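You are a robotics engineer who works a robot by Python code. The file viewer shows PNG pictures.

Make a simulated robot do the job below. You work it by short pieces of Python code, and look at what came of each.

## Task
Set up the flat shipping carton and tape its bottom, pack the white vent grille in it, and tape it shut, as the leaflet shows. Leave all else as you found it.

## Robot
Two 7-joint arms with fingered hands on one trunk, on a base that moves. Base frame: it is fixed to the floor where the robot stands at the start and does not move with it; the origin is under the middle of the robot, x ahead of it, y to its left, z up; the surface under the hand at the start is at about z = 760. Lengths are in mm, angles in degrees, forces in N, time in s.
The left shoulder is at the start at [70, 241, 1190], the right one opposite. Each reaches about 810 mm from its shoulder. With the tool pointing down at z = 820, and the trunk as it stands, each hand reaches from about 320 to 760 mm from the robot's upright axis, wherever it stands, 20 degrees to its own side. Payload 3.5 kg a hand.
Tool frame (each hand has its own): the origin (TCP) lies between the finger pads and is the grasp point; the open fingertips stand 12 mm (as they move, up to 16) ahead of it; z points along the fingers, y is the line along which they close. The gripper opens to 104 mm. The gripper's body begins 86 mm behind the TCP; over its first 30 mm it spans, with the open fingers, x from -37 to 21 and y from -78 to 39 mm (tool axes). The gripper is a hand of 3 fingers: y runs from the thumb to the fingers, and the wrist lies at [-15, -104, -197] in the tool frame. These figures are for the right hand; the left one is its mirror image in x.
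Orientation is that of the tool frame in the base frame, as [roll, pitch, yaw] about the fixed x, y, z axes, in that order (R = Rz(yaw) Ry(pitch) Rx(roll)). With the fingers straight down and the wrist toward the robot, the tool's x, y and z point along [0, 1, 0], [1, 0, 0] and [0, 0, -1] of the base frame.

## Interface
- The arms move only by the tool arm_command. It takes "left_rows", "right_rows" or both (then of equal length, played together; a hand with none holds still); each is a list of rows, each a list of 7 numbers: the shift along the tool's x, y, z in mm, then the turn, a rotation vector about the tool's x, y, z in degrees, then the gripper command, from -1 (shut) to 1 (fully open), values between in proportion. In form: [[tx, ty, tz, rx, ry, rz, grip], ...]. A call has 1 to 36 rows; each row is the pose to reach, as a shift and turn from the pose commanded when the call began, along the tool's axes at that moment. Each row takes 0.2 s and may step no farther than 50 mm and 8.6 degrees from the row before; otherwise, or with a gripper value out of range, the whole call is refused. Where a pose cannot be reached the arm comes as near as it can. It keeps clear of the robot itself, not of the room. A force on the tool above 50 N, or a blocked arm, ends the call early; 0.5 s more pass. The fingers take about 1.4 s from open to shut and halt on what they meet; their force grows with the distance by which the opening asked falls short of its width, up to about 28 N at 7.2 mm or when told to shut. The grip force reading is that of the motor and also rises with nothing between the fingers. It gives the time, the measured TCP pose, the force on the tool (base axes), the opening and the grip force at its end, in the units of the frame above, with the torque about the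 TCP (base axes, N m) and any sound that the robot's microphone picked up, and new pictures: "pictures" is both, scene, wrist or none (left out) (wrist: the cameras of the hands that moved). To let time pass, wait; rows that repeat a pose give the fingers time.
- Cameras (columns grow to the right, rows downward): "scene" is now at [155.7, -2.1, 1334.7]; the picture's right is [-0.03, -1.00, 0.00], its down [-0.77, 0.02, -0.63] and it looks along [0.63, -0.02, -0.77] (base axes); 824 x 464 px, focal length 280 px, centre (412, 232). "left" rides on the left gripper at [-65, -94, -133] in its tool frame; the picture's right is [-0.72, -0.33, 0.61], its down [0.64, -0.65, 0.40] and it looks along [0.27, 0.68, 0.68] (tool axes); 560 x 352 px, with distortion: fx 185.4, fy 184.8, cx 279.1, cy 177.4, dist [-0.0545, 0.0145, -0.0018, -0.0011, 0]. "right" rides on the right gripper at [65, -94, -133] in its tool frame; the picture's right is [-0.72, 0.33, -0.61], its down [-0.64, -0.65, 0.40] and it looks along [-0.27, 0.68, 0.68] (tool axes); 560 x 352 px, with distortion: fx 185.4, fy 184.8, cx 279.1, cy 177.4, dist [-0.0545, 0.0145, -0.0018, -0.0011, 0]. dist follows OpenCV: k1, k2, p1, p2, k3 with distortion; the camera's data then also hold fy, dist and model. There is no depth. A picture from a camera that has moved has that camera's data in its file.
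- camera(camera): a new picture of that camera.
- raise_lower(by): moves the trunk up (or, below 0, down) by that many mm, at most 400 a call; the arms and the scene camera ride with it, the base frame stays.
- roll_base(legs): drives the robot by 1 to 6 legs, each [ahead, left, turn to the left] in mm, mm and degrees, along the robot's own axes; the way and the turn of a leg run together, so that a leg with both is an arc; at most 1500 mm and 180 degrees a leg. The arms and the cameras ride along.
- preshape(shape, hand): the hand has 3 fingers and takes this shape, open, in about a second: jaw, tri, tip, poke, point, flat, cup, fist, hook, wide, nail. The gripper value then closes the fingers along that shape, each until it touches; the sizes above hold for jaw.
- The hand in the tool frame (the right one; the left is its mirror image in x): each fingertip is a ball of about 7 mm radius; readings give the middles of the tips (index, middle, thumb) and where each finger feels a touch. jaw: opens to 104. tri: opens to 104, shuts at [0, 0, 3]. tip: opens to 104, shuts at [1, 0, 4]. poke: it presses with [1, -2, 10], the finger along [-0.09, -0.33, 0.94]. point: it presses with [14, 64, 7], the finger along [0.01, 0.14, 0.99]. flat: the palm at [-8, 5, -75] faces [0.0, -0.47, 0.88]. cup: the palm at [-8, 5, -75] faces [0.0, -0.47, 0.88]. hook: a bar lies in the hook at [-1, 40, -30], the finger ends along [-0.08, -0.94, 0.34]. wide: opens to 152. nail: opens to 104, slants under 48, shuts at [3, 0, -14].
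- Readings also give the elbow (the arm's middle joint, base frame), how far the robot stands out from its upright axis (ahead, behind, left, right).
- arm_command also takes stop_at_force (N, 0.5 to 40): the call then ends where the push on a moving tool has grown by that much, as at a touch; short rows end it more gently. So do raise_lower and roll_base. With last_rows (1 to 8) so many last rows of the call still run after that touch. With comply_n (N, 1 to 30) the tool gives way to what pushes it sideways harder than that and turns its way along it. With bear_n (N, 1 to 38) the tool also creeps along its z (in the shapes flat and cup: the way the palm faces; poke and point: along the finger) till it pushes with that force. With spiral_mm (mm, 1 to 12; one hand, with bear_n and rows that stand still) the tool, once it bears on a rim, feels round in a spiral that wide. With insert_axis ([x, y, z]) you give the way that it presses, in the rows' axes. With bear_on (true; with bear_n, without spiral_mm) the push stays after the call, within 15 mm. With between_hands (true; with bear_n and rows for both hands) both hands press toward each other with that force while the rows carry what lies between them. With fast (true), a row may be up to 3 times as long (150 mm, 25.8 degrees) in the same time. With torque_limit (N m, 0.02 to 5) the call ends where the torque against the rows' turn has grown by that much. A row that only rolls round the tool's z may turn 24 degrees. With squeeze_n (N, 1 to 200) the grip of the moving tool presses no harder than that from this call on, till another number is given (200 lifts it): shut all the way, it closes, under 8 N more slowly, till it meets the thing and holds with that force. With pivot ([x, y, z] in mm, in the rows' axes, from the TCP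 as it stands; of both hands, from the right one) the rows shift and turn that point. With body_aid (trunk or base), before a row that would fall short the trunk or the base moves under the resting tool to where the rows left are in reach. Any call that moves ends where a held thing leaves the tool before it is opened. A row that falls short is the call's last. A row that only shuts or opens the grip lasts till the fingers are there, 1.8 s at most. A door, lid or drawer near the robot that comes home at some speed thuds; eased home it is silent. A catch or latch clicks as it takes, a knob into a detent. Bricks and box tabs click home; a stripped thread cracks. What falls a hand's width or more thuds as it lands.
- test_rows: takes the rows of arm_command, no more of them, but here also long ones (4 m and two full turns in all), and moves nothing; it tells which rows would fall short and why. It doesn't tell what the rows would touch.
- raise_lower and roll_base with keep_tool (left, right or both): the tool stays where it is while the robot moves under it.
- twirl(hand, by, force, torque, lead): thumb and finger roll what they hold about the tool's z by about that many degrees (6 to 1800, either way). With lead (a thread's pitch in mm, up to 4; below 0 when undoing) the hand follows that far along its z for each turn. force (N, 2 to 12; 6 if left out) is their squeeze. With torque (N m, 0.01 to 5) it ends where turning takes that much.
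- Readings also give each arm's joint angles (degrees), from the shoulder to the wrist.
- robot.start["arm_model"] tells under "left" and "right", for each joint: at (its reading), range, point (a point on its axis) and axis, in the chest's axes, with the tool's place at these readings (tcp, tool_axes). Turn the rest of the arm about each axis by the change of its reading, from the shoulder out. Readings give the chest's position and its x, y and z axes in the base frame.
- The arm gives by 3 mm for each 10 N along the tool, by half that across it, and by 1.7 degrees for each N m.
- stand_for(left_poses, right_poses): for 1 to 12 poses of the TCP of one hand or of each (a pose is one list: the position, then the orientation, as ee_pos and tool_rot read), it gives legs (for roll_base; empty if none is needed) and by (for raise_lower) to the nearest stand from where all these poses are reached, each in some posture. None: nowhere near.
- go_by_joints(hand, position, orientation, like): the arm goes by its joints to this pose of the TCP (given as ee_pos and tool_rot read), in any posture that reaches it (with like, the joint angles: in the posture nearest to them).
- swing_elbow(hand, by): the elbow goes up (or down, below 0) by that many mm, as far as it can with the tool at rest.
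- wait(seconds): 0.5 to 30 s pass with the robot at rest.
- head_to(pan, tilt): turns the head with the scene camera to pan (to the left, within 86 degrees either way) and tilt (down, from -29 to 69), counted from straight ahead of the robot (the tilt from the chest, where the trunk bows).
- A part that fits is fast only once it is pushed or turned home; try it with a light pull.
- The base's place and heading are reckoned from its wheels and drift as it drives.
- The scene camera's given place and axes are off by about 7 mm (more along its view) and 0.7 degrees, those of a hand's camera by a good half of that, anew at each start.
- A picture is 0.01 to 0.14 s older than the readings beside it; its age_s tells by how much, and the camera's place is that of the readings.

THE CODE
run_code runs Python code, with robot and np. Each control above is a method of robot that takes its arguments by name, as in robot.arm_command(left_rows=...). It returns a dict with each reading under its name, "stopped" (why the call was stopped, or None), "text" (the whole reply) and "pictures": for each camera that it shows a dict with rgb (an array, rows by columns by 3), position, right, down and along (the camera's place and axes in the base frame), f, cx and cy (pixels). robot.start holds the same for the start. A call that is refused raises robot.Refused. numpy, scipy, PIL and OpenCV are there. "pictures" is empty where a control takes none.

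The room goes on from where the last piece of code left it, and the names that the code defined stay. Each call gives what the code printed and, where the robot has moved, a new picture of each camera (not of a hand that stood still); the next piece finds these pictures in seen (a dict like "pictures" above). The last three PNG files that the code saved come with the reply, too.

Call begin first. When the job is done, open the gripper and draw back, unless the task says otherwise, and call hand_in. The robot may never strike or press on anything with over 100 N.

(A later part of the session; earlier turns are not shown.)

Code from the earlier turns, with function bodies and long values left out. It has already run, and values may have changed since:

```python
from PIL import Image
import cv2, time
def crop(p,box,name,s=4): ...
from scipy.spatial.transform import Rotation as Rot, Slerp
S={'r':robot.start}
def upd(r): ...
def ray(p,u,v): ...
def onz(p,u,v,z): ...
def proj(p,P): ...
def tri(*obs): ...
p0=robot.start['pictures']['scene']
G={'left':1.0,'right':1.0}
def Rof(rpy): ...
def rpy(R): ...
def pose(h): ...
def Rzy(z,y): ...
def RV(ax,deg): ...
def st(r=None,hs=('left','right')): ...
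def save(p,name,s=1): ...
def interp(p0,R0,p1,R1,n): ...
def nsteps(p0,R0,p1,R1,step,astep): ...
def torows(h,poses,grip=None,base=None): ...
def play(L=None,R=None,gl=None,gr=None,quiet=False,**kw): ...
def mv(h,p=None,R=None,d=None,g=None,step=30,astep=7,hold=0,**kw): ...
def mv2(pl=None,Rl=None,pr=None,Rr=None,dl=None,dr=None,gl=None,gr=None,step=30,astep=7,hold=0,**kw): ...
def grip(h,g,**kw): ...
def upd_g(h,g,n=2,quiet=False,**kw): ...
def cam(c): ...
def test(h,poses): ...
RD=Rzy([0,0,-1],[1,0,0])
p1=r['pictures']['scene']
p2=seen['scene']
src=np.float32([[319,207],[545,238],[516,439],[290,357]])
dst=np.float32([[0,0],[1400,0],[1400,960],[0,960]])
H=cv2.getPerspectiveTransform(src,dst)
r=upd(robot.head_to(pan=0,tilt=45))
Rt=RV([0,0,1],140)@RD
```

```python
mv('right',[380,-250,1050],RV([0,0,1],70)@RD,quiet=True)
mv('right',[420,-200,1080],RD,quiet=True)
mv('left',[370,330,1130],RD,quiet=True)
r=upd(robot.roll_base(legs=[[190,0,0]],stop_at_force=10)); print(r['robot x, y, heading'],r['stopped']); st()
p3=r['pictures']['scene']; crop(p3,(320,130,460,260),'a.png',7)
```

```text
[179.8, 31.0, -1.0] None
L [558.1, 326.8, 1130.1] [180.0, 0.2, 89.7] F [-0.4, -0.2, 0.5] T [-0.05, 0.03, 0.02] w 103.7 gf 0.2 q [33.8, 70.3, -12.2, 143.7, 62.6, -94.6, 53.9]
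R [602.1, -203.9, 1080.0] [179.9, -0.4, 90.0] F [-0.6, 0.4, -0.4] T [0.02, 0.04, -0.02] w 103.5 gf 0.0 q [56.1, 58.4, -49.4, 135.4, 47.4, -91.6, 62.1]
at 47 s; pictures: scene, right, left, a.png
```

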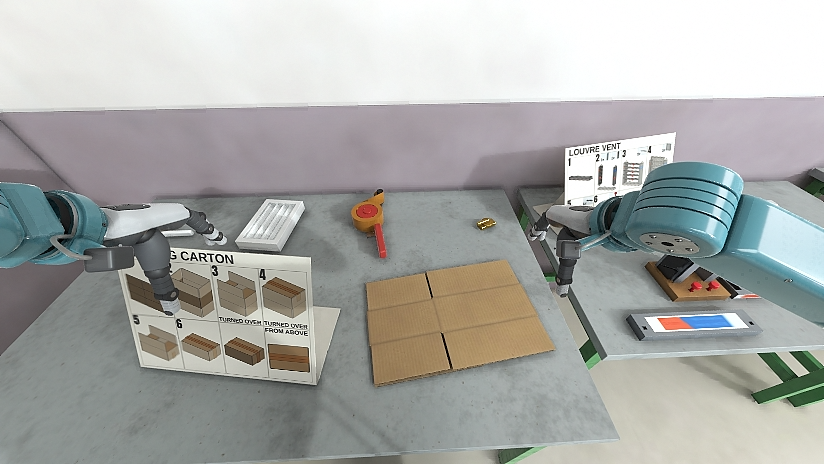

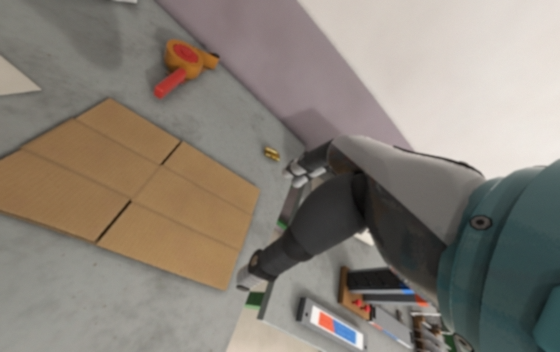

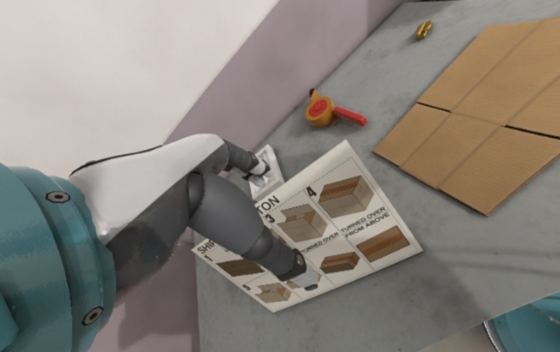

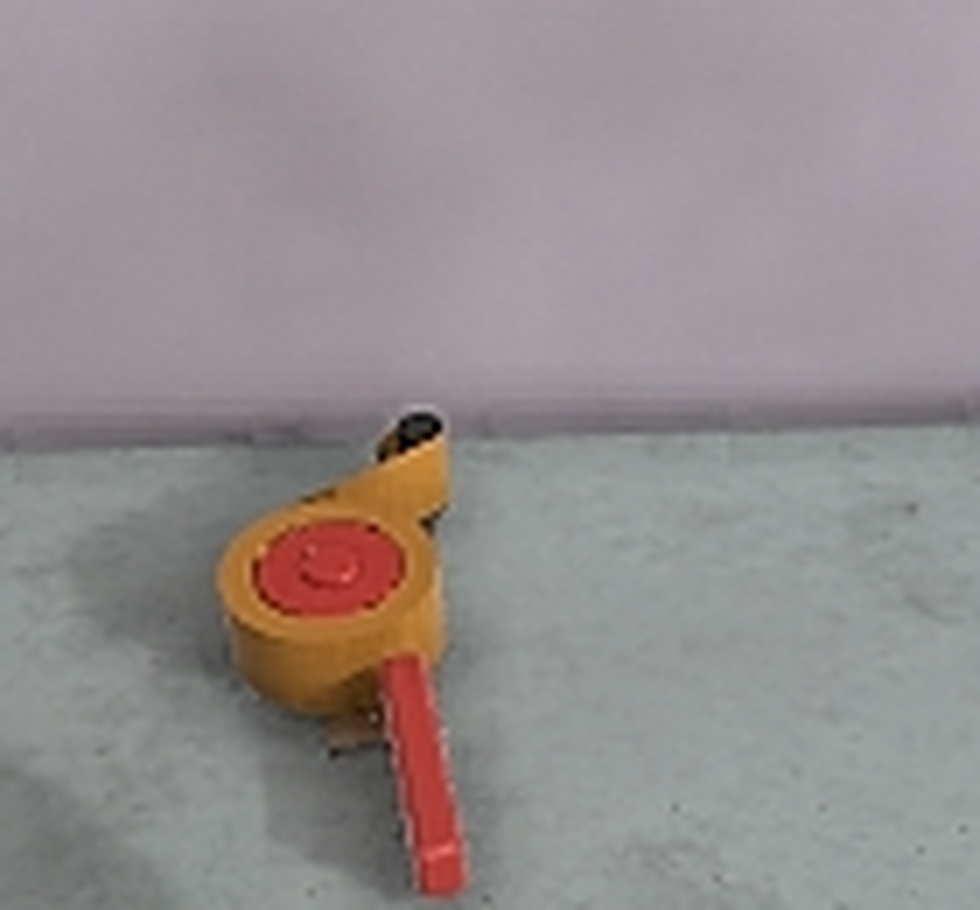

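```python
AM=robot.start['arm_model']
from scipy.optimize import least_squares
def chest(r=None):
    r=r or S['r']; return np.array(r['chest position'],float),np.array(r['chest axes'],float).T
def rodr(a,t):
    K=np.array([[0,-a[2],a[1]],[a[2],0,-a[0]],[-a[1],a[0],0]]);return np.eye(3)+np.sin(t)*K+(1-np.cos(t))*K@K
AX={h:[np.array(a)/np.linalg.norm(a) for a in AM[h]['axis']] for h in AM}
PT={h:np.array(AM[h]['point'],float) for h in AM}
def fk(h,q,ch=None,full=False):
    c,C=ch or chest(); R=C.copy();t=c.copy();pts=[];axs=[]
    for i in range(7):
        pts.append(R@PT[h][i]+t);axs.append(R@AX[h][i])
        Ri=rodr(AX[h][i],np.radians(q[i]-AM[h]['at'][i]));t=t+R@(PT[h][i]-Ri@PT[h][i]);R=R@Ri
    p=R@np.array(AM[h]['tcp'])+t;Rt=R@np.array(AM[h]['tool_axes']).T
    return (p,Rt,pts,axs) if full else (p,Rt)
def ik(h,p,R,q0=None,ch=None,margin=2,iters=80):
    q=np.array(S['r'][h+'_joint angles'] if q0 is None else q0,float);rg=np.array(AM[h]['range']);lo=rg[:,0]+margin;hi=rg[:,1]-margin
    q=np.clip(q,lo,hi);p=np.array(p,float)
    for it in range(iters):
        P,Rt,pts,axs=fk(h,q,ch,True)
        e=np.r_[p-P,200*Rot.from_matrix(R@Rt.T).as_rotvec()]
        if np.linalg.norm(e)<0.3: break
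        J=np.array([np.r_[np.cross(a,P-o),200*a] for a,o in zip(axs,pts)]).T
        free=np.ones(7,bool)
        for _ in range(3):
            Jf=J*free;dq=np.degrees(Jf.T@np.linalg.solve(Jf@Jf.T+100*np.eye(6),e))
            bad=((q<=lo+1e-6)&(dq<0))|((q>=hi-1e-6)&(dq>0))
            if not (bad&free).any(): break
            free&=~bad
        m=np.abs(dq).max()
        if m>15: dq*=15/m
        q=np.clip(q+dq,lo,hi)
    return q,float(np.linalg.norm(e))
for h in ('left','right'):
    p,R=fk(h,S['r'][h+'_joint angles']);print(p,rpy(R),pose(h)[0])
print(S['r']['chest position'],S['r']['chest axes'],S['r']['trunk travel left (down, up)'])
print(tri((p0,351,130),(p3,367,210)),tri((p0,366.5,165),(p3,382.7,253)),tri((p0,363,113.5),(p3,380,191)))
```

```text
[ 557.99  326.43 1130.94] [179.92299608053145, 0.1751313367500416, 89.62341497686893] [ 558.1  326.8 1130.1]
[ 602.95 -203.73 1079.36] [179.91526983621063, -0.39720888588028097, 89.93143317034995] [ 602.1 -203.9 1080. ]
[208.0, 32.4, 1289.4] [[0.9974, -0.0139, -0.071], [0.014, 0.9999, 0.0], [0.071, -0.001, 0.9975]] [-384.0, 370.0]
(array([1060. ,  182.9,  800.5]), [5.7, 5.7]) (array([862.7, 115. , 799.1]), [4.3, 4.3]) (array([1151.6,  144.7,  812.8]), [8.1, 8.1])
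at 47 s; pictures: none, as the robot has not moved
```

```python
mv('left',[560,330,1260],RV([0,1,0],-25)@RD,quiet=True)
r=upd(robot.raise_lower(by=-120)); st(); print(r['chest position'],r['stands out'])
Rv=RV([0,0,1],25)@RV([0,1,0],-10)@RD
for P in ([980,20,920],[950,20,920],[920,0,920]):
    print(P,ik('right',P,Rv))
```

```text
L [574.0, 326.2, 990.0] [-176.2, 0.1, 89.6] F [0.0, -0.1, -0.3] T [0.01, -0.02, 0.01] w 103.7 gf 0.3 q [36.3, 72.1, -13.8, 143.8, 63.5, -93.2, 54.8]
R [600.6, -204.1, 962.3] [179.9, -0.4, 89.9] F [-0.4, -0.1, -0.6] T [0.0, 0.0, 0.01] w 103.5 gf 0.1 q [47.1, 53.8, -33.0, 142.4, 44.8, -101.3, 58.4]
   the left hand was carried 17.0 mm aside : 
[237.4, 31.1, 1169.5] [499.0, 240.0, 599.0, 547.0]
[980, 20, 920] (array([ 86.98,  -5.52, -81.29,  22.  ,  73.12, -34.16,   3.85]), 58.123097091332795)
[950, 20, 920] (array([ 87.93,  -6.02, -76.77,  22.08,  69.88, -37.29,   3.23]), 24.255242943400525)
[920, 0, 920] (array([ 80.52,  -1.72, -50.41,  35.74,  44.14, -48.75,   3.52]), 0.028625766387563326)
at 49 s; pictures: scene, right, left
```

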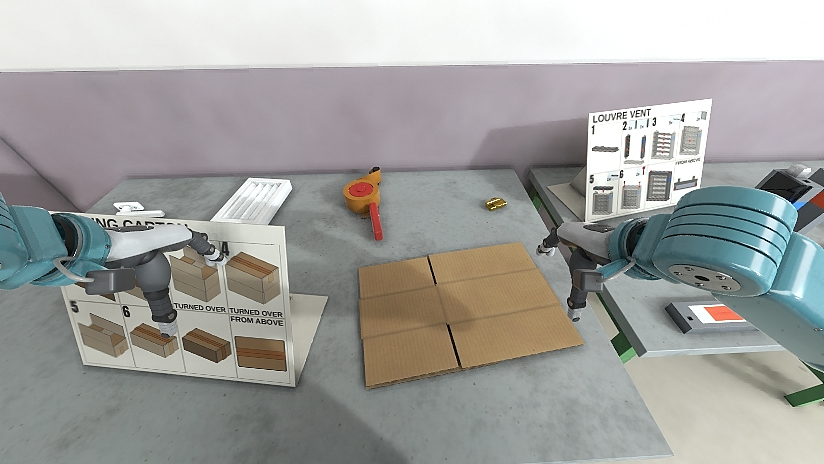

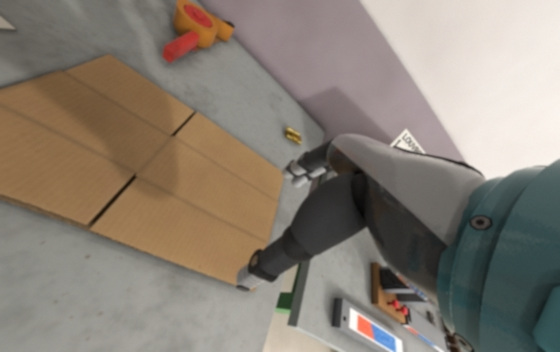

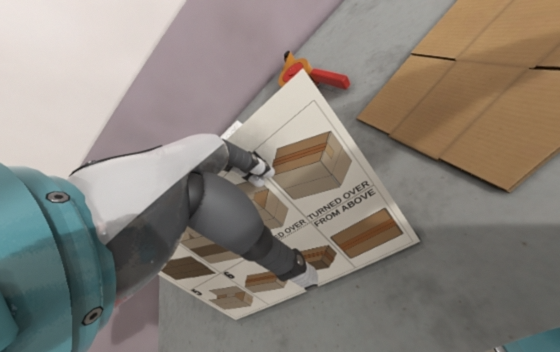

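```python
p4=seen['scene']
print(onz(p4,296,386,760),onz(p4,83,366,760),onz(p3,317,385,760),onz(p3,140,367,760))
def play(L=None,R=None,gl=None,gr=None,quiet=False,**kw):
    n=len(L if L is not None else R); kw.setdefault('pictures','none')
    i=0
    while i<n:
        a={}
        if L is not None: a['left_rows']=torows('left',L[i:i+36],gl[i:i+36] if hasattr(gl,'__len__') else gl)
        if R is not None: a['right_rows']=torows('right',R[i:i+36],gr[i:i+36] if hasattr(gr,'__len__') else gr)
        r=upd(robot.arm_command(**a,**kw))
        if L is not None: G['left']=a['left_rows'][-1][6]
        if R is not None: G['right']=a['right_rows'][-1][6]
        i+=36
        if r['stopped']: break
    off=False
    for h,x in (('left',L),('right',R)):
        if x is not None:
            p,Rr=pose(h);e=np.linalg.norm(p-x[-1][0]);ea=np.degrees(Rot.from_matrix(Rr.T@x[-1][1]).magnitude())
            if e>6 or ea>3: off=True;print('OFF',h,(p-x[-1][0]).round(1),round(ea,1))
    r['off']=off
    if not quiet or r['stopped'] or off: st(r,[h for h,x in (('left',L),('right',R)) if x is not None])
    return r
def st(r=None,hs=('left','right')):
    r=r or S['r']
    if r.get('stopped'): print('STOPPED:',r['stopped'])
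    for h in hs:
        print(h[0].upper(),r[h+'_ee_pos'],r[h+'_tool_rot'],'F',r[h+'_force'],'T',r[h+'_wrist_torque'],'w',r[h+'_gripper_width'],'gf',r[h+'_grip_force'],'q',[int(round(a)) for a in r[h+'_joint angles']])
    known=set(robot.start.keys())|{'off'}
    for k in r:
        if k not in known and 'joints allow' not in k: print('  ',k,':',r[k])
r=mv('left',[560,130,990],RD); print(r['text'])
```

```text
[515.88 239.3  760.  ] [556.81 656.57 760.  ] [513.46 239.02 760.  ] [557.7  658.54 760.  ]
OFF left [ 16.6 192.   -0.6] 3.9
L [576.6, 322.0, 989.4] [-176.1, 0.1, 89.6] F [-0.5, -0.2, 0.6] T [-0.03, 0.01, -0.04] w 103.7 gf 0.0 q [38, 70, -15, 144, 63, -95, 55]
   left hand out of reach, approached as far as the arm can : row 1 (row 1: joint 4 at its end (1 is at the shoulder); short by 23.0 mm and 1.0 degrees)
time_s: 50.0
left_ee_pos: [576.6, 322.0, 989.4]
left_tool_rot: [-176.1, 0.1, 89.6]
left_force: [-0.5, -0.2, 0.6]
left_wrist_torque: [-0.03, 0.01, -0.04]
left_gripper_width: 103.7
left_grip_force: 0.0
left_shape: jaw
left_fingertips: [[-6.2, 58.4, 3.7], [10.9, 59.4, 3.9], [-0.3, -58.7, 1.9]]
left_joint angles: [37.9, 70.5, -15.2, 143.9, 62.8, -94.7, 55.1]
left_elbow: [341.2, 549.8, 1084.7]
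left hand out of reach, approached as far as the arm can: row 1 (row 1: joint 4 at its end (1 is at the shoulder); short by 23.0 mm and 1.0 degrees)
right_ee_pos: [600.7, -204.1, 962.5]
right_tool_rot: [180.0, -0.4, 90.0]
right_force: [0.6, 0.6, -0.5]
right_wrist_torque: [-0.02, -0.03, 0.02]
right_gripper_width: 103.5
right_grip_force: 0.0
right_shape: jaw
right_fingertips: [[6.3, 58.2, 3.1], [-11.3, 59.6, 3.9], [-0.2, -59.7, 2.2]]
right_joint angles: [47.0, 53.7, -33.2, 142.3, 44.7, -101.2, 58.4]
right_elbow: [386.4, -444.0, 1031.3]
left joints allow a turn about the tool's z of: [230.0, 0.0]
trunk travel left (down, up): [-264.0, 490.0]
robot x, y, heading: [179.5, 31.0, -1.0]
stands out: [499.0, 240.0, 596.0, 547.0]
chest position: [237.9, 31.2, 1169.5]
chest axes: [[0.9874, -0.0138, -0.1577], [0.0139, 0.9999, -0.0001], [0.1577, -0.0021, 0.9875]]
head pan, tilt: [0.0, 45.1]
at 50 s; pictures: scene, left
```

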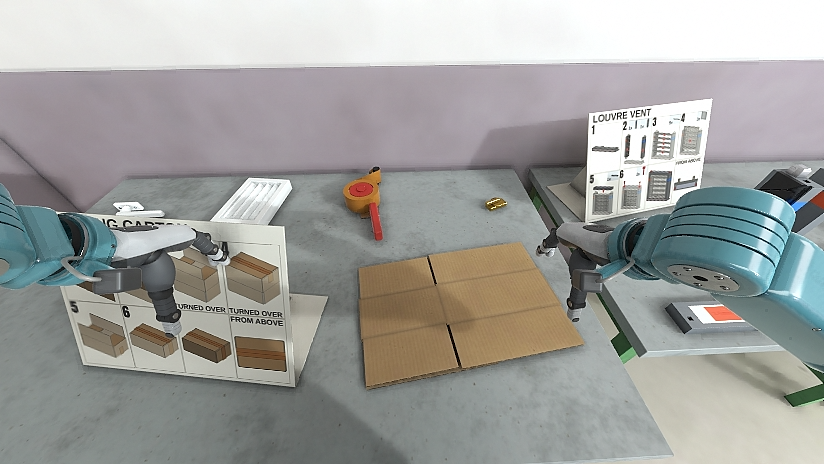

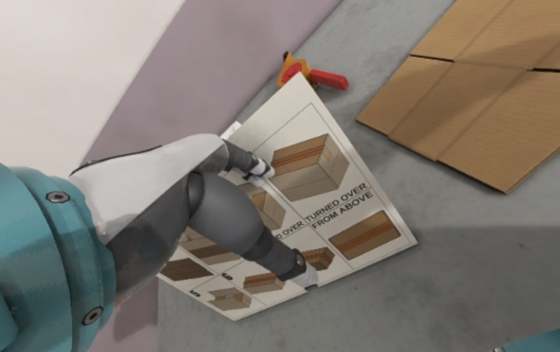

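```python
r=upd(robot.raise_lower(by=100)); st()
r=upd(robot.roll_base(legs=[[0,-150,0]],stop_at_force=10)); print(r['robot x, y, heading'],r['stopped']); st()
mv('left',[680,100,1060],RD)
mv('right',[620,-330,1020],RD)
```

```text
L [576.6, 320.7, 1090.4] [-176.0, 0.3, 89.7] F [-0.6, 0.0, 0.1] T [0.0, 0.01, 0.04] w 103.7 gf 0.2 q [40, 66, -22, 138, 61, -96, 52]
R [602.5, -204.3, 1059.8] [-179.9, -0.4, 90.0] F [0.3, 0.3, 0.2] T [-0.04, -0.02, 0.0] w 103.5 gf 0.1 q [42, 48, -30, 136, 42, -103, 52]
[174.1, -119.8, -1.0] None
L [574.8, 170.1, 1091.7] [-176.0, 0.1, 89.5] F [-0.5, 0.3, 1.1] T [0.02, 0.01, 0.01] w 103.7 gf 0.1 q [41, 66, -22, 138, 61, -96, 52]
R [597.8, -354.7, 1060.5] [179.9, -0.5, 89.7] F [0.5, 0.4, 0.1] T [0.0, 0.01, 0.0] w 103.5 gf 0.0 q [42, 48, -30, 136, 42, -103, 52]
L [679.5, 98.8, 1056.0] [-179.9, 0.2, 90.0] F [0.1, 0.1, 0.2] T [0.01, -0.02, 0.02] w 103.7 gf 0.1 q [52, 43, -39, 119, 40, -97, 49]
R [620.7, -327.8, 1019.4] [-179.8, 0.2, 90.2] F [0.2, -0.1, 0.0] T [0.0, 0.0, 0.0] w 103.5 gf 0.1 q [41, 42, -37, 130, 32, -99, 51]
at 58 s; pictures: scene, right, left
```

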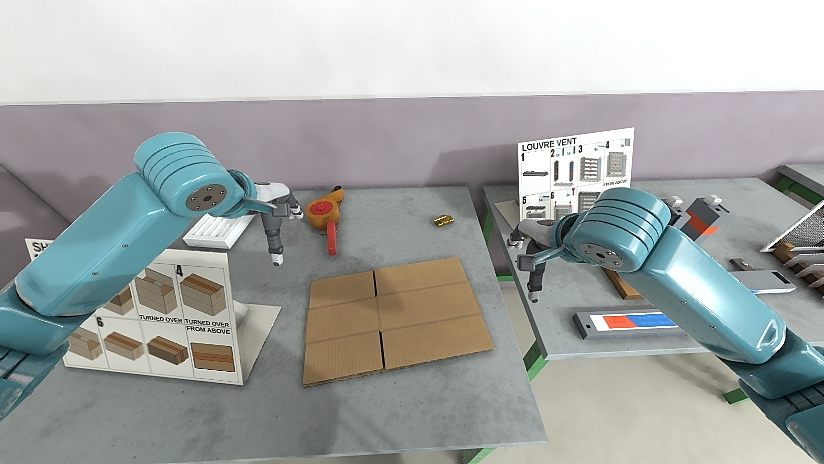

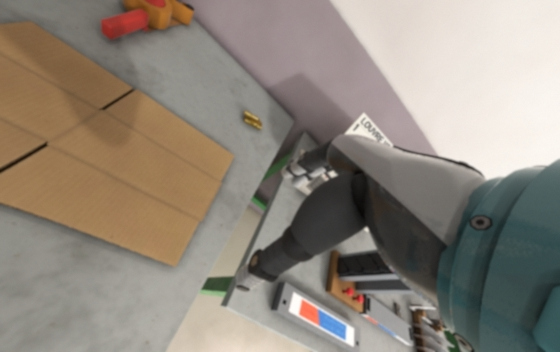

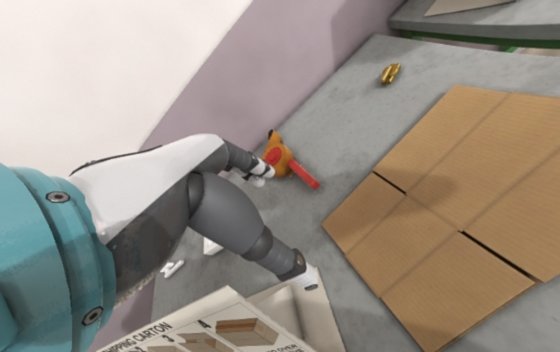

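```python
mv('right',[520,-430,1000],RV([0,0,1],70)@RD,quiet=True)
mv('right',[430,-480,960],RV([0,0,1],140)@RD)
pq=cam('right'); save(pq,'a.png',2.5); print(pq['position'])
```

```text
R [429.1, -480.2, 961.2] [-179.6, -0.1, -129.8] F [-0.2, -0.9, -0.4] T [-0.02, -0.04, 0.03] w 103.6 gf 0.1 q [17, 76, -24, 116, 107, -99, -109]
[ 459.2 -590.5 1095.5]
at 63 s; pictures: scene, right, a.png
```

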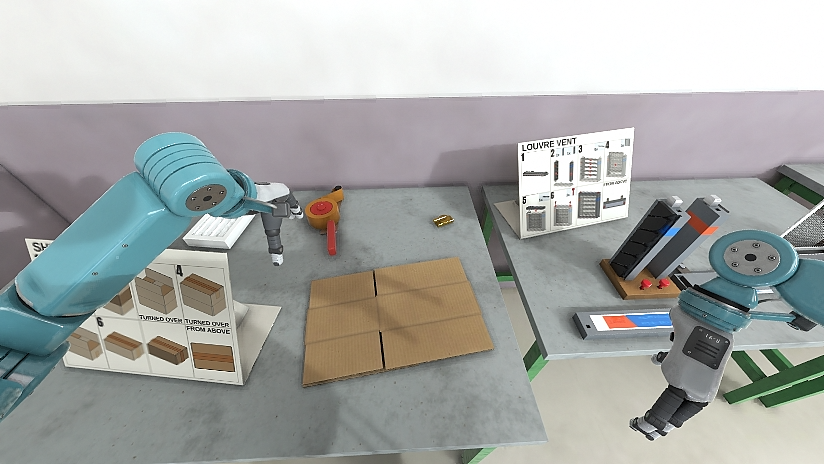

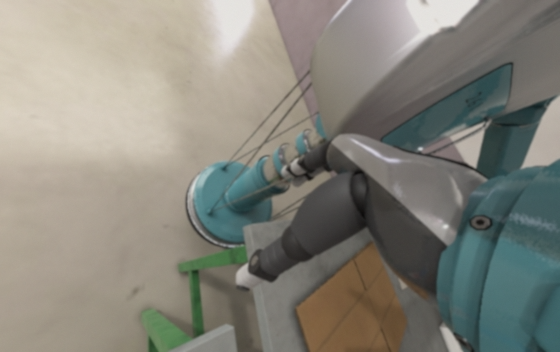

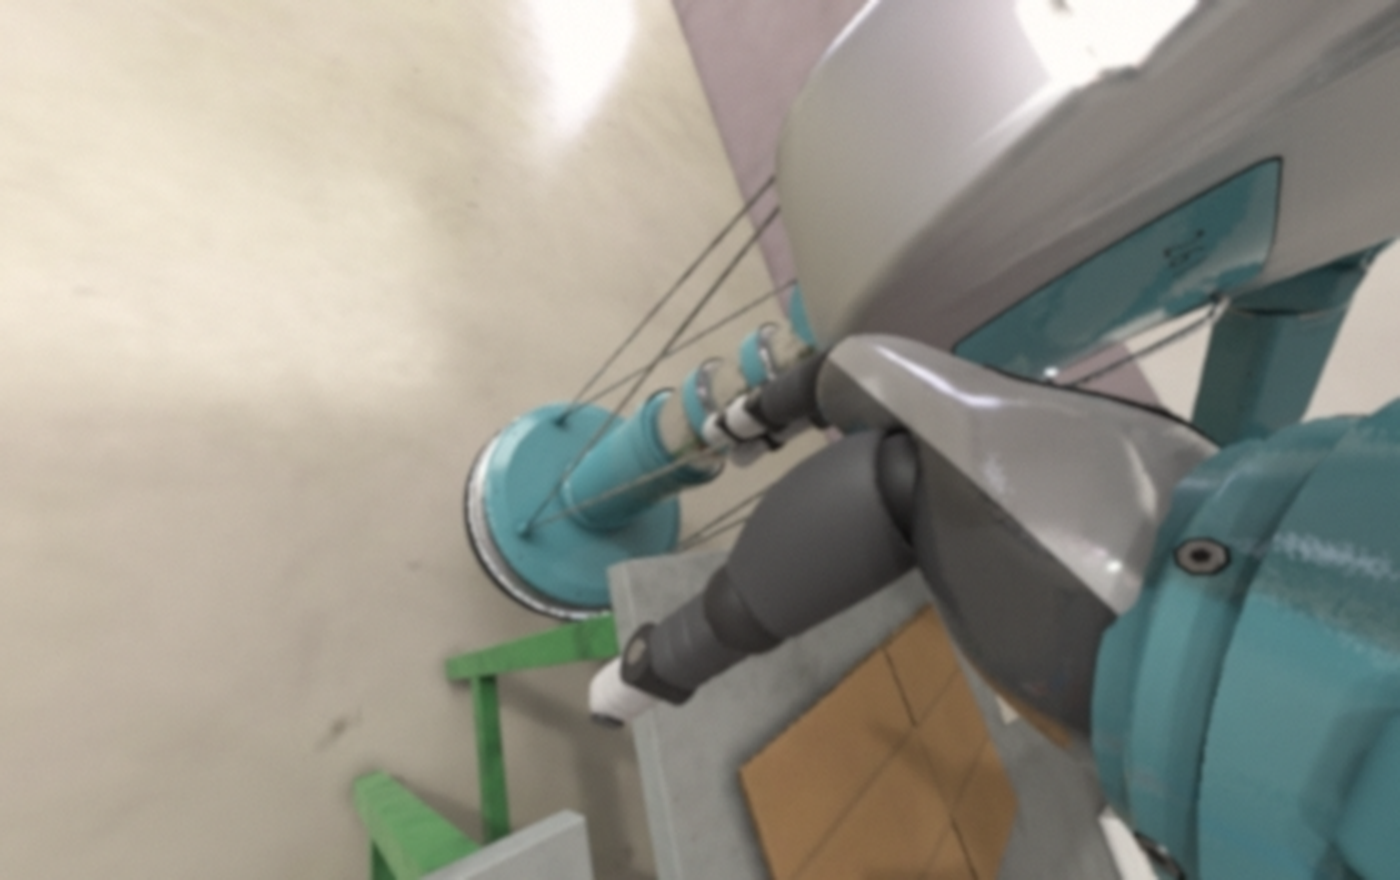

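```python
print(onz(pq,450/2.5,668/2.5,0),onz(pq,524/2.5,533/2.5,230),onz(pq,562/2.5,423/2.5,230),onz(pq,610/2.5,568/2.5,760))
print(onz(p1,557,426,0),onz(p1,283,409,0))
mv('right',[520,-430,1000],RV([0,0,1],70)@RD,quiet=True)
mv('right',[640,-330,1020],RD,quiet=True)
mv('left',[760,60,1020],RD,quiet=True)
r=upd(robot.raise_lower(by=-120)); st(); print(r['chest position'])
Rv=RV([0,0,1],-10)@RD
for P in ([950,60,900],[920,60,900],[900,60,880]):
    print(P,ik('left',P,Rv))
```

```text
[ 455.21 -359.13    0.  ] [ 243.43 -272.24  230.  ] [  -1.12 -168.87  230.  ] [ 407.51 -400.6   760.  ]
[ 443.98 -338.09    0.  ] [398.17 946.96   0.  ]
L [761.2, 62.4, 904.9] [-180.0, 0.1, 90.1] F [0.1, 0.3, 0.3] T [0.01, -0.01, -0.02] w 103.7 gf 0.0 q [52, 24, -31, 106, 23, -97, 36]
R [637.1, -332.1, 901.3] [179.9, 0.0, 90.1] F [-0.6, 0.3, 0.2] T [0.01, -0.04, 0.0] w 103.6 gf 0.0 q [38, 37, -28, 134, 28, -104, 44]
[243.3, -118.8, 1149.8]
[950, 60, 900] (array([ 90.68,   1.03, -31.64,  11.33,  34.38, -52.89,  -5.12]), 1.9338955252952086)
[920, 60, 900] (array([ 76.61,  10.73, -33.51,  46.63,  31.46, -68.07,   7.27]), 0.16482204955927574)
[900, 60, 880] (array([ 70.54,  13.72, -33.87,  56.64,  30.6 , -70.08,  10.78]), 0.008827285362620202)
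at 71 s; pictures: scene, right, left
```

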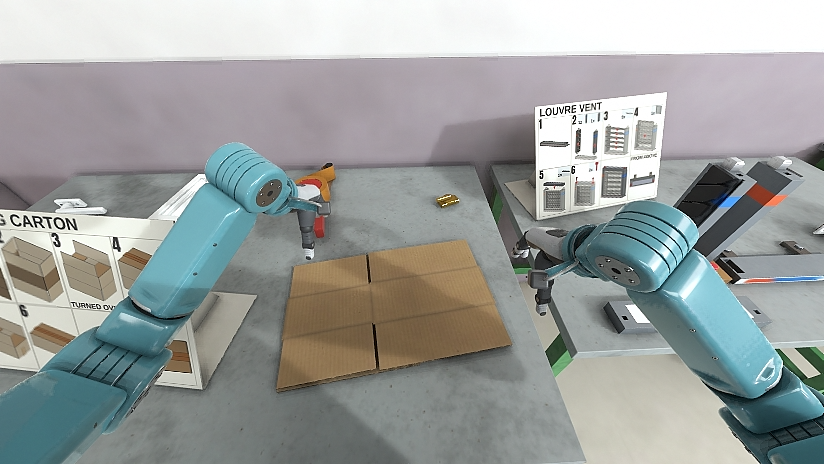

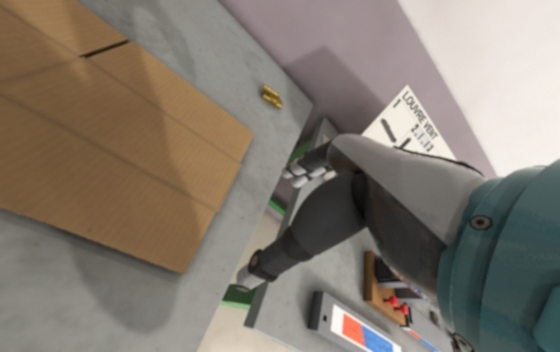

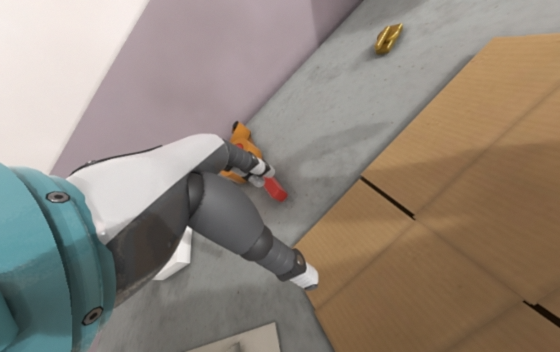

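```python
# leaflet as point cloud
LF=[np.array(a,float) for a in ([520,240,760],[560,658,760],[706,639,1025],[660,224,1028])]
LFP=np.array([ (LF[0]*(1-a)+LF[1]*a)*(1-b)+(LF[3]*(1-a)+LF[2]*a)*b for a in np.linspace(0,1,22) for b in np.linspace(0,1,16)])
def segd(P,a,b):
    ab=b-a;t=np.clip((P-a)@ab/(ab@ab+1e-9),0,1);return np.linalg.norm(P-(a+t[:,None]*ab),axis=1).min()
def caps(h,q,ch=None):
    P,R,pts,axs=fk(h,q,ch,True);m=1 if h=='right' else -1
    T=lambda v:P+R@np.array([v[0]*m,v[1],v[2]],float)
    sh,el,wr=pts[1],pts[3],pts[5]
    return [('upper',sh,el,60),('fore',el,wr,52),('wr',wr,T([-12,-55,-140]),50),('palm',T([-10,-45,-130]),T([-5,15,-80]),32),('cam',T([65,-94,-133]),T([65,-94,-133]),25),('fing',T([0,35,-65]),T([0,60,0]),18),('thumb',T([0,-35,-85]),T([0,-60,0]),16)]
def clear(h,q,PC=None,ch=None):
    PC=LFP if PC is None else PC
    ds=[(round(float(segd(PC,a,b)-r)),n) for n,a,b,r in caps(h,q,ch)];return min(ds)
def plan(h,ways,step=30,astep=7,q0=None,start=None,ch=None,verbose=True):
    p,R=start or pose(h);q=S['r'][h+'_joint angles'] if q0 is None else q0;out=[];worst=(999,'');we=0
    for w in ways:
        p1,R1=np.array(w[0],float),w[1]
        for pp,RR in interp(p,R,p1,R1,nsteps(p,R,p1,R1,step,astep)):
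            q,e=ik(h,pp,RR,q,ch);worst=min(worst,clear(h,q,ch=ch));we=max(we,e);out.append((pp,RR))
        p,R=p1,R1
        if verbose: print(' ',p1.round(),'q',q.round(),'err',round(we,1),'leaflet',worst)
    return out
print(clear('left',S['r']['left_joint angles']),S['r']['left_elbow'])
Rv=RV([0,0,1],25)@RD
x=plan('left',[([880,60,900],RD),([920,70,890],Rv)])
```

```text
(58, 'fore') [475.0, 230.3, 957.0]
  [880.  60. 900.] q [ 68.  15. -34.  68.  23. -80.  25.] err 0.0 leaflet (40, 'fore')
  [920.  70. 890.] q [ 77.   4. -35.  43.   8. -76.  46.] err 0.1 leaflet (40, 'fore')
at 71 s; pictures: none, as the robot has not moved
```

```python
mv('left',[860,20,910],RD,quiet=True)
mv('left',[910,50,900],RV([0,0,1],45)@RD)
print(clear('left',S['r']['left_joint angles']))
pg1=cam('left'); crop(pg1,(240,0,440,200),'a.png',5)
```

```text
L [910.5, 49.8, 899.3] [179.8, 0.1, 135.0] F [0.0, 0.0, -0.2] T [0.01, 0.02, 0.0] w 103.7 gf 0.0 q [85, -6, -35, 25, -2, -81, 66]
(134, 'upper')
at 74 s; pictures: scene, left, a.png
```

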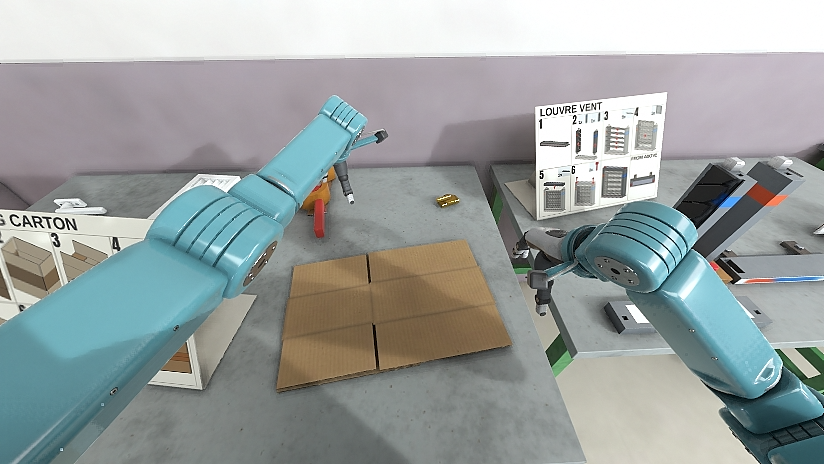

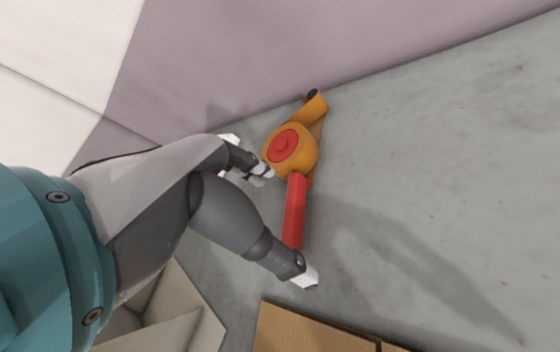

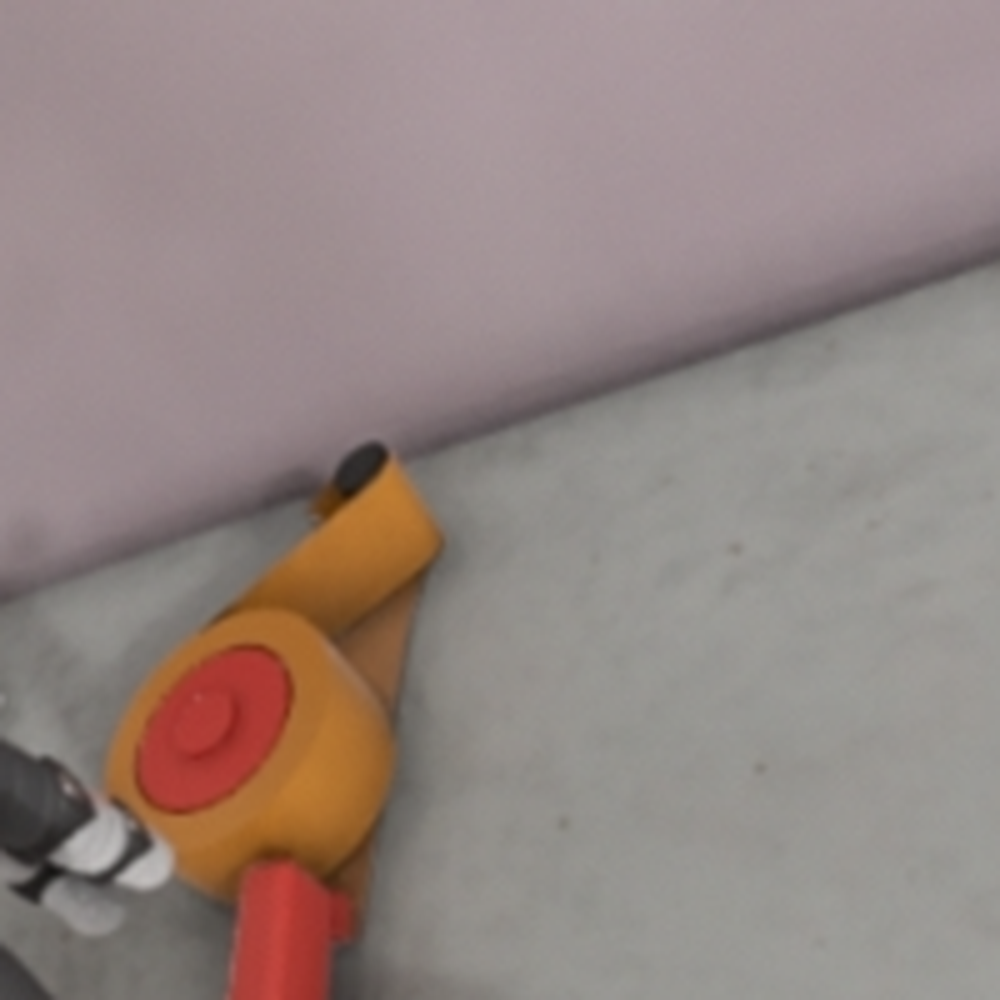

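```python
print('hub',tri((pg1,240+205/5,720/5),(p3,320+328/7,130+565/7),(p4,361.5,189)))
print('roller',tri((pg1,240+362/5,468/5),(p3,320+420/7,130+427/7),(p4,376.5,169)))
mv('left',[800,20,920],RD,quiet=True)
r=upd(robot.raise_lower(by=60))
mv('left',[700,0,1000],RD,quiet=True)
mv('right',[700,-330,1000],RD,quiet=True)
r=upd(robot.roll_base(legs=[[-190,0,0]])); print(r['robot x, y, heading']); st()
x=plan('left',[([470,60,820],RD)])
```

```text
hub (array([1052.1,  176.1,  809.3]), [5.6, 2.9, 3.0])
roller (array([1169. ,  138.5,  805.3]), [4.9, 2.6, 2.4])
[-7.4, -113.6, -1.2]
L [514.8, 0.1, 1003.0] [179.9, -0.1, 89.5] F [-0.2, -0.2, -1.0] T [0.02, 0.01, -0.01] w 103.7 gf 0.0 q [50, 13, -32, 114, 15, -112, 38]
R [512.0, -325.9, 1000.2] [-179.9, 0.1, 89.8] F [-0.5, -0.3, 0.8] T [0.02, -0.02, -0.01] w 103.6 gf 0.1 q [48, 26, -26, 116, 27, -106, 34]
  [470.  60. 820.] q [ 21.  27. -32. 115.   8. -82.  40.] err 0.0 leaflet (160, 'fing')
at 82 s; pictures: scene, right, left
```

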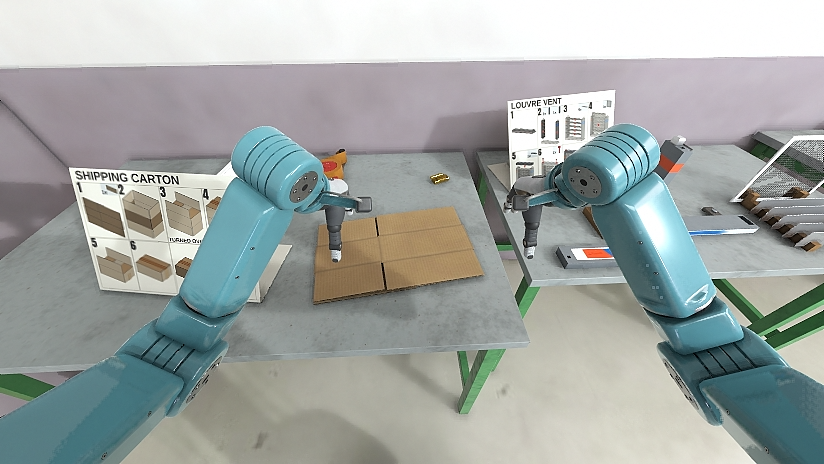

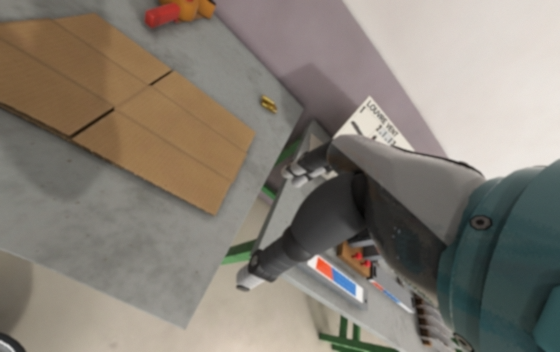

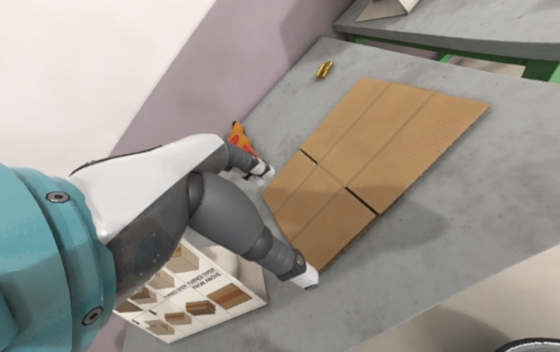

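```python
mv('left',[450,110,800],RV([0,1,0],-12)@RD)
pc1=cam('left'); crop(pc1,(200,0,500,220),'a.png',4.5)
```

```text
L [448.0, 107.9, 799.7] [167.9, 0.1, 90.3] F [-0.2, 0.2, -0.8] T [0.0, -0.02, 0.03] w 103.7 gf 0.1 q [5, 36, -28, 121, -3, -62, 47]
at 84 s; pictures: scene, left, a.png
```

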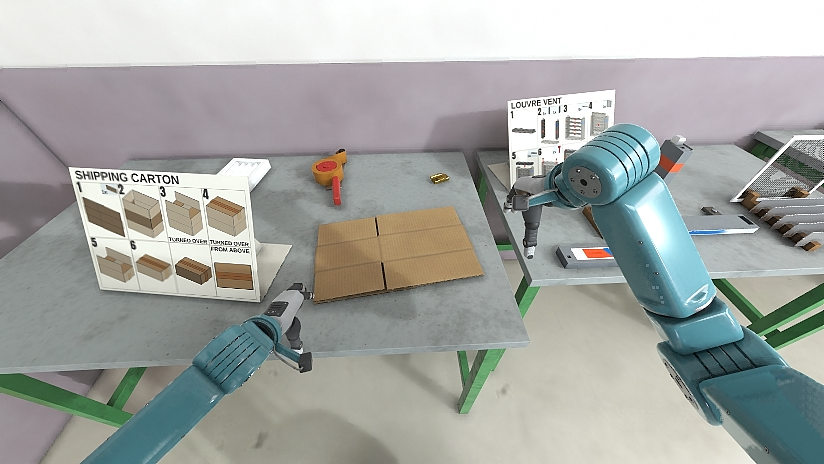

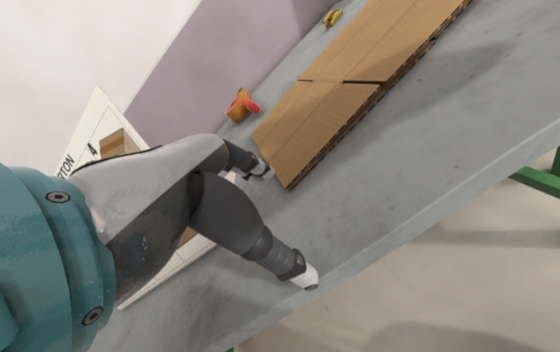

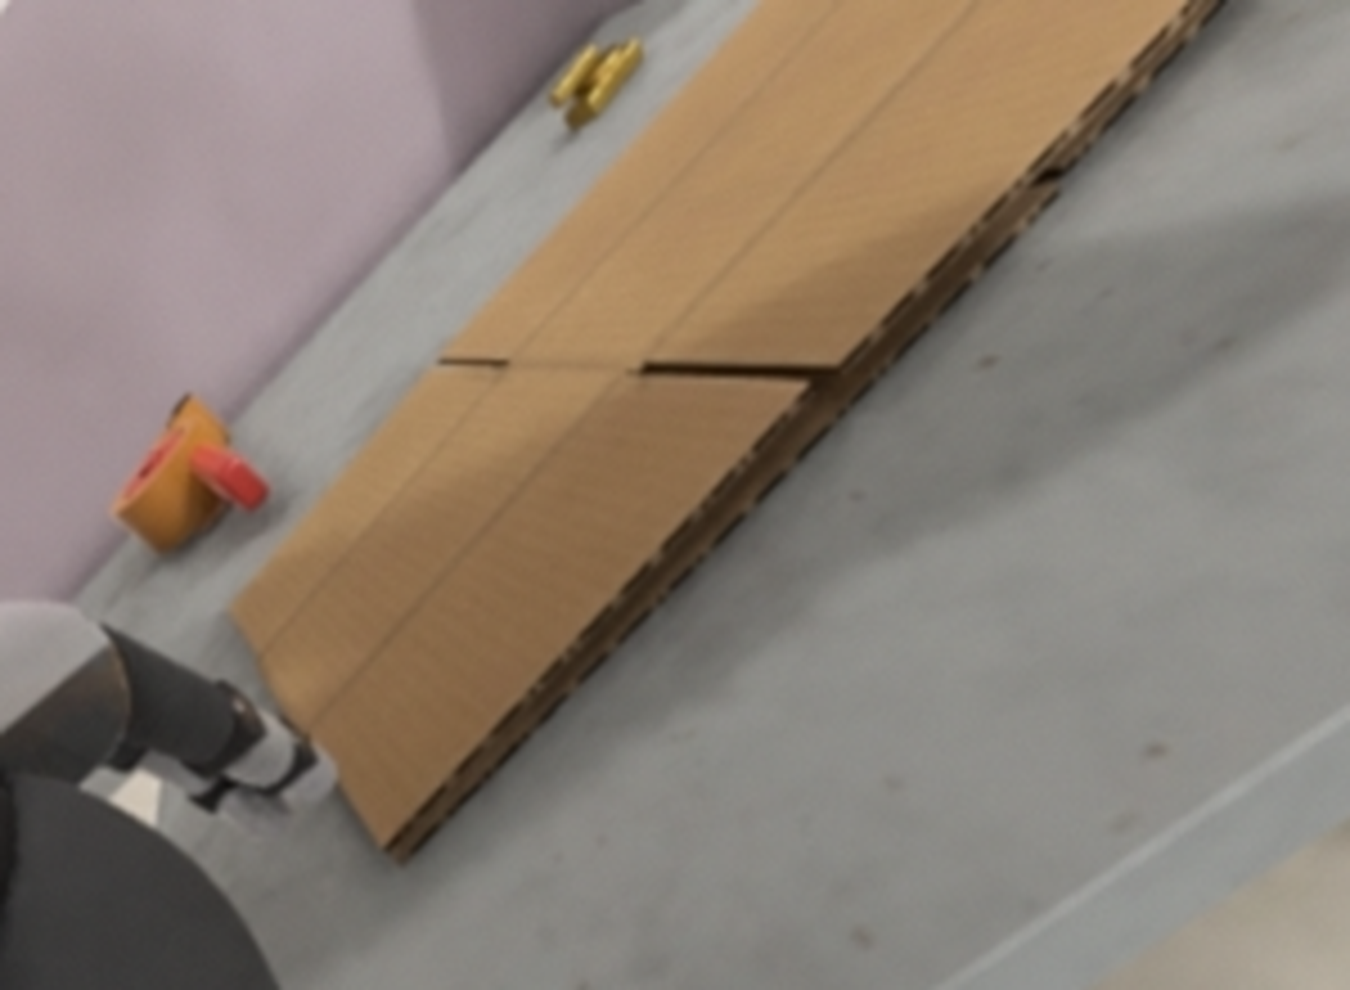

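```python
CAL=[]
def snap(cs):
    for c in cs:
        p=cam(c);p['name']=c;CAL.append(p)
snap(['scene','left','right'])
views=[([450,100,900],0,0,[480,-250,900],0,0),
       ([480,60,960],35,0,[520,-200,880],30,0),
       ([470,120,900],-35,-10,[560,-150,950],55,0),
       ([560,40,900],70,0,[600,-260,880],-10,10),
       ([430,150,1000],40,-20,[450,-200,1000],20,-20),
       ([600,100,880],-60,0,[620,-230,950],80,0)]
for pl,yl,tl,pr,yr,tr in views:
    Rl=RV([0,0,1],yl)@RV([0,1,0],tl)@RD;Rr=RV([0,0,1],yr)@RV([0,1,0],tr)@RD
    q,e=ik('left',pl,Rl);q2,e2=ik('right',pr,Rr);print(e,clear('left',q),e2)
```

```text
0.001595825433462792 (135, 'fing') 0.0032901531413586605
0.295975441161022 (142, 'fing') 0.17681837411114038
0.06416455795404978 (145, 'fing') 0.16127669263303104
0.0032312818380279824 (118, 'fing') 0.035626488837320724
0.20586474519883355 (150, 'fing') 0.0007858455502815785
0.1309807913996934 (47, 'wr') 0.18066810202171313
at 84 s; pictures: none, as the robot has not moved
```

```python
views[5]=([580,40,880],-55,0,[620,-260,950],80,0)
TIP=[]
def tips(h,r=None):
    r=r or S['r'];p=np.array(r[h+'_ee_pos']);R=Rof(r[h+'_tool_rot']);return p+np.array(r[h+'_fingertips'])@R.T
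heads=[(0,45),(15,35),(-15,55),(25,50),(-10,35),(5,58)]
for (pl,yl,tl,pr,yr,tr),(pan,tilt) in zip(views,heads):
    Rl=RV([0,0,1],yl)@RV([0,1,0],tl)@RD;Rr=RV([0,0,1],yr)@RV([0,1,0],tr)@RD
    r=mv2(pl,Rl,pr,Rr,quiet=True)
    upd(robot.head_to(pan=pan,tilt=tilt)); upd(robot.wait(seconds=0.5))
    snap(['scene','left','right']); TIP.append((len(CAL)-3,tips('left'),tips('right')))
print(len(CAL))
ims=[np.asarray(p['rgb'],np.uint8) for p in CAL if p['name']=='scene'][1:]
Image.fromarray(np.vstack([np.hstack(ims[i:i+2]) for i in (0,2,4)])).save('a.png')
```

```text
21
at 111 s; pictures: scene, right, left, a.png
```

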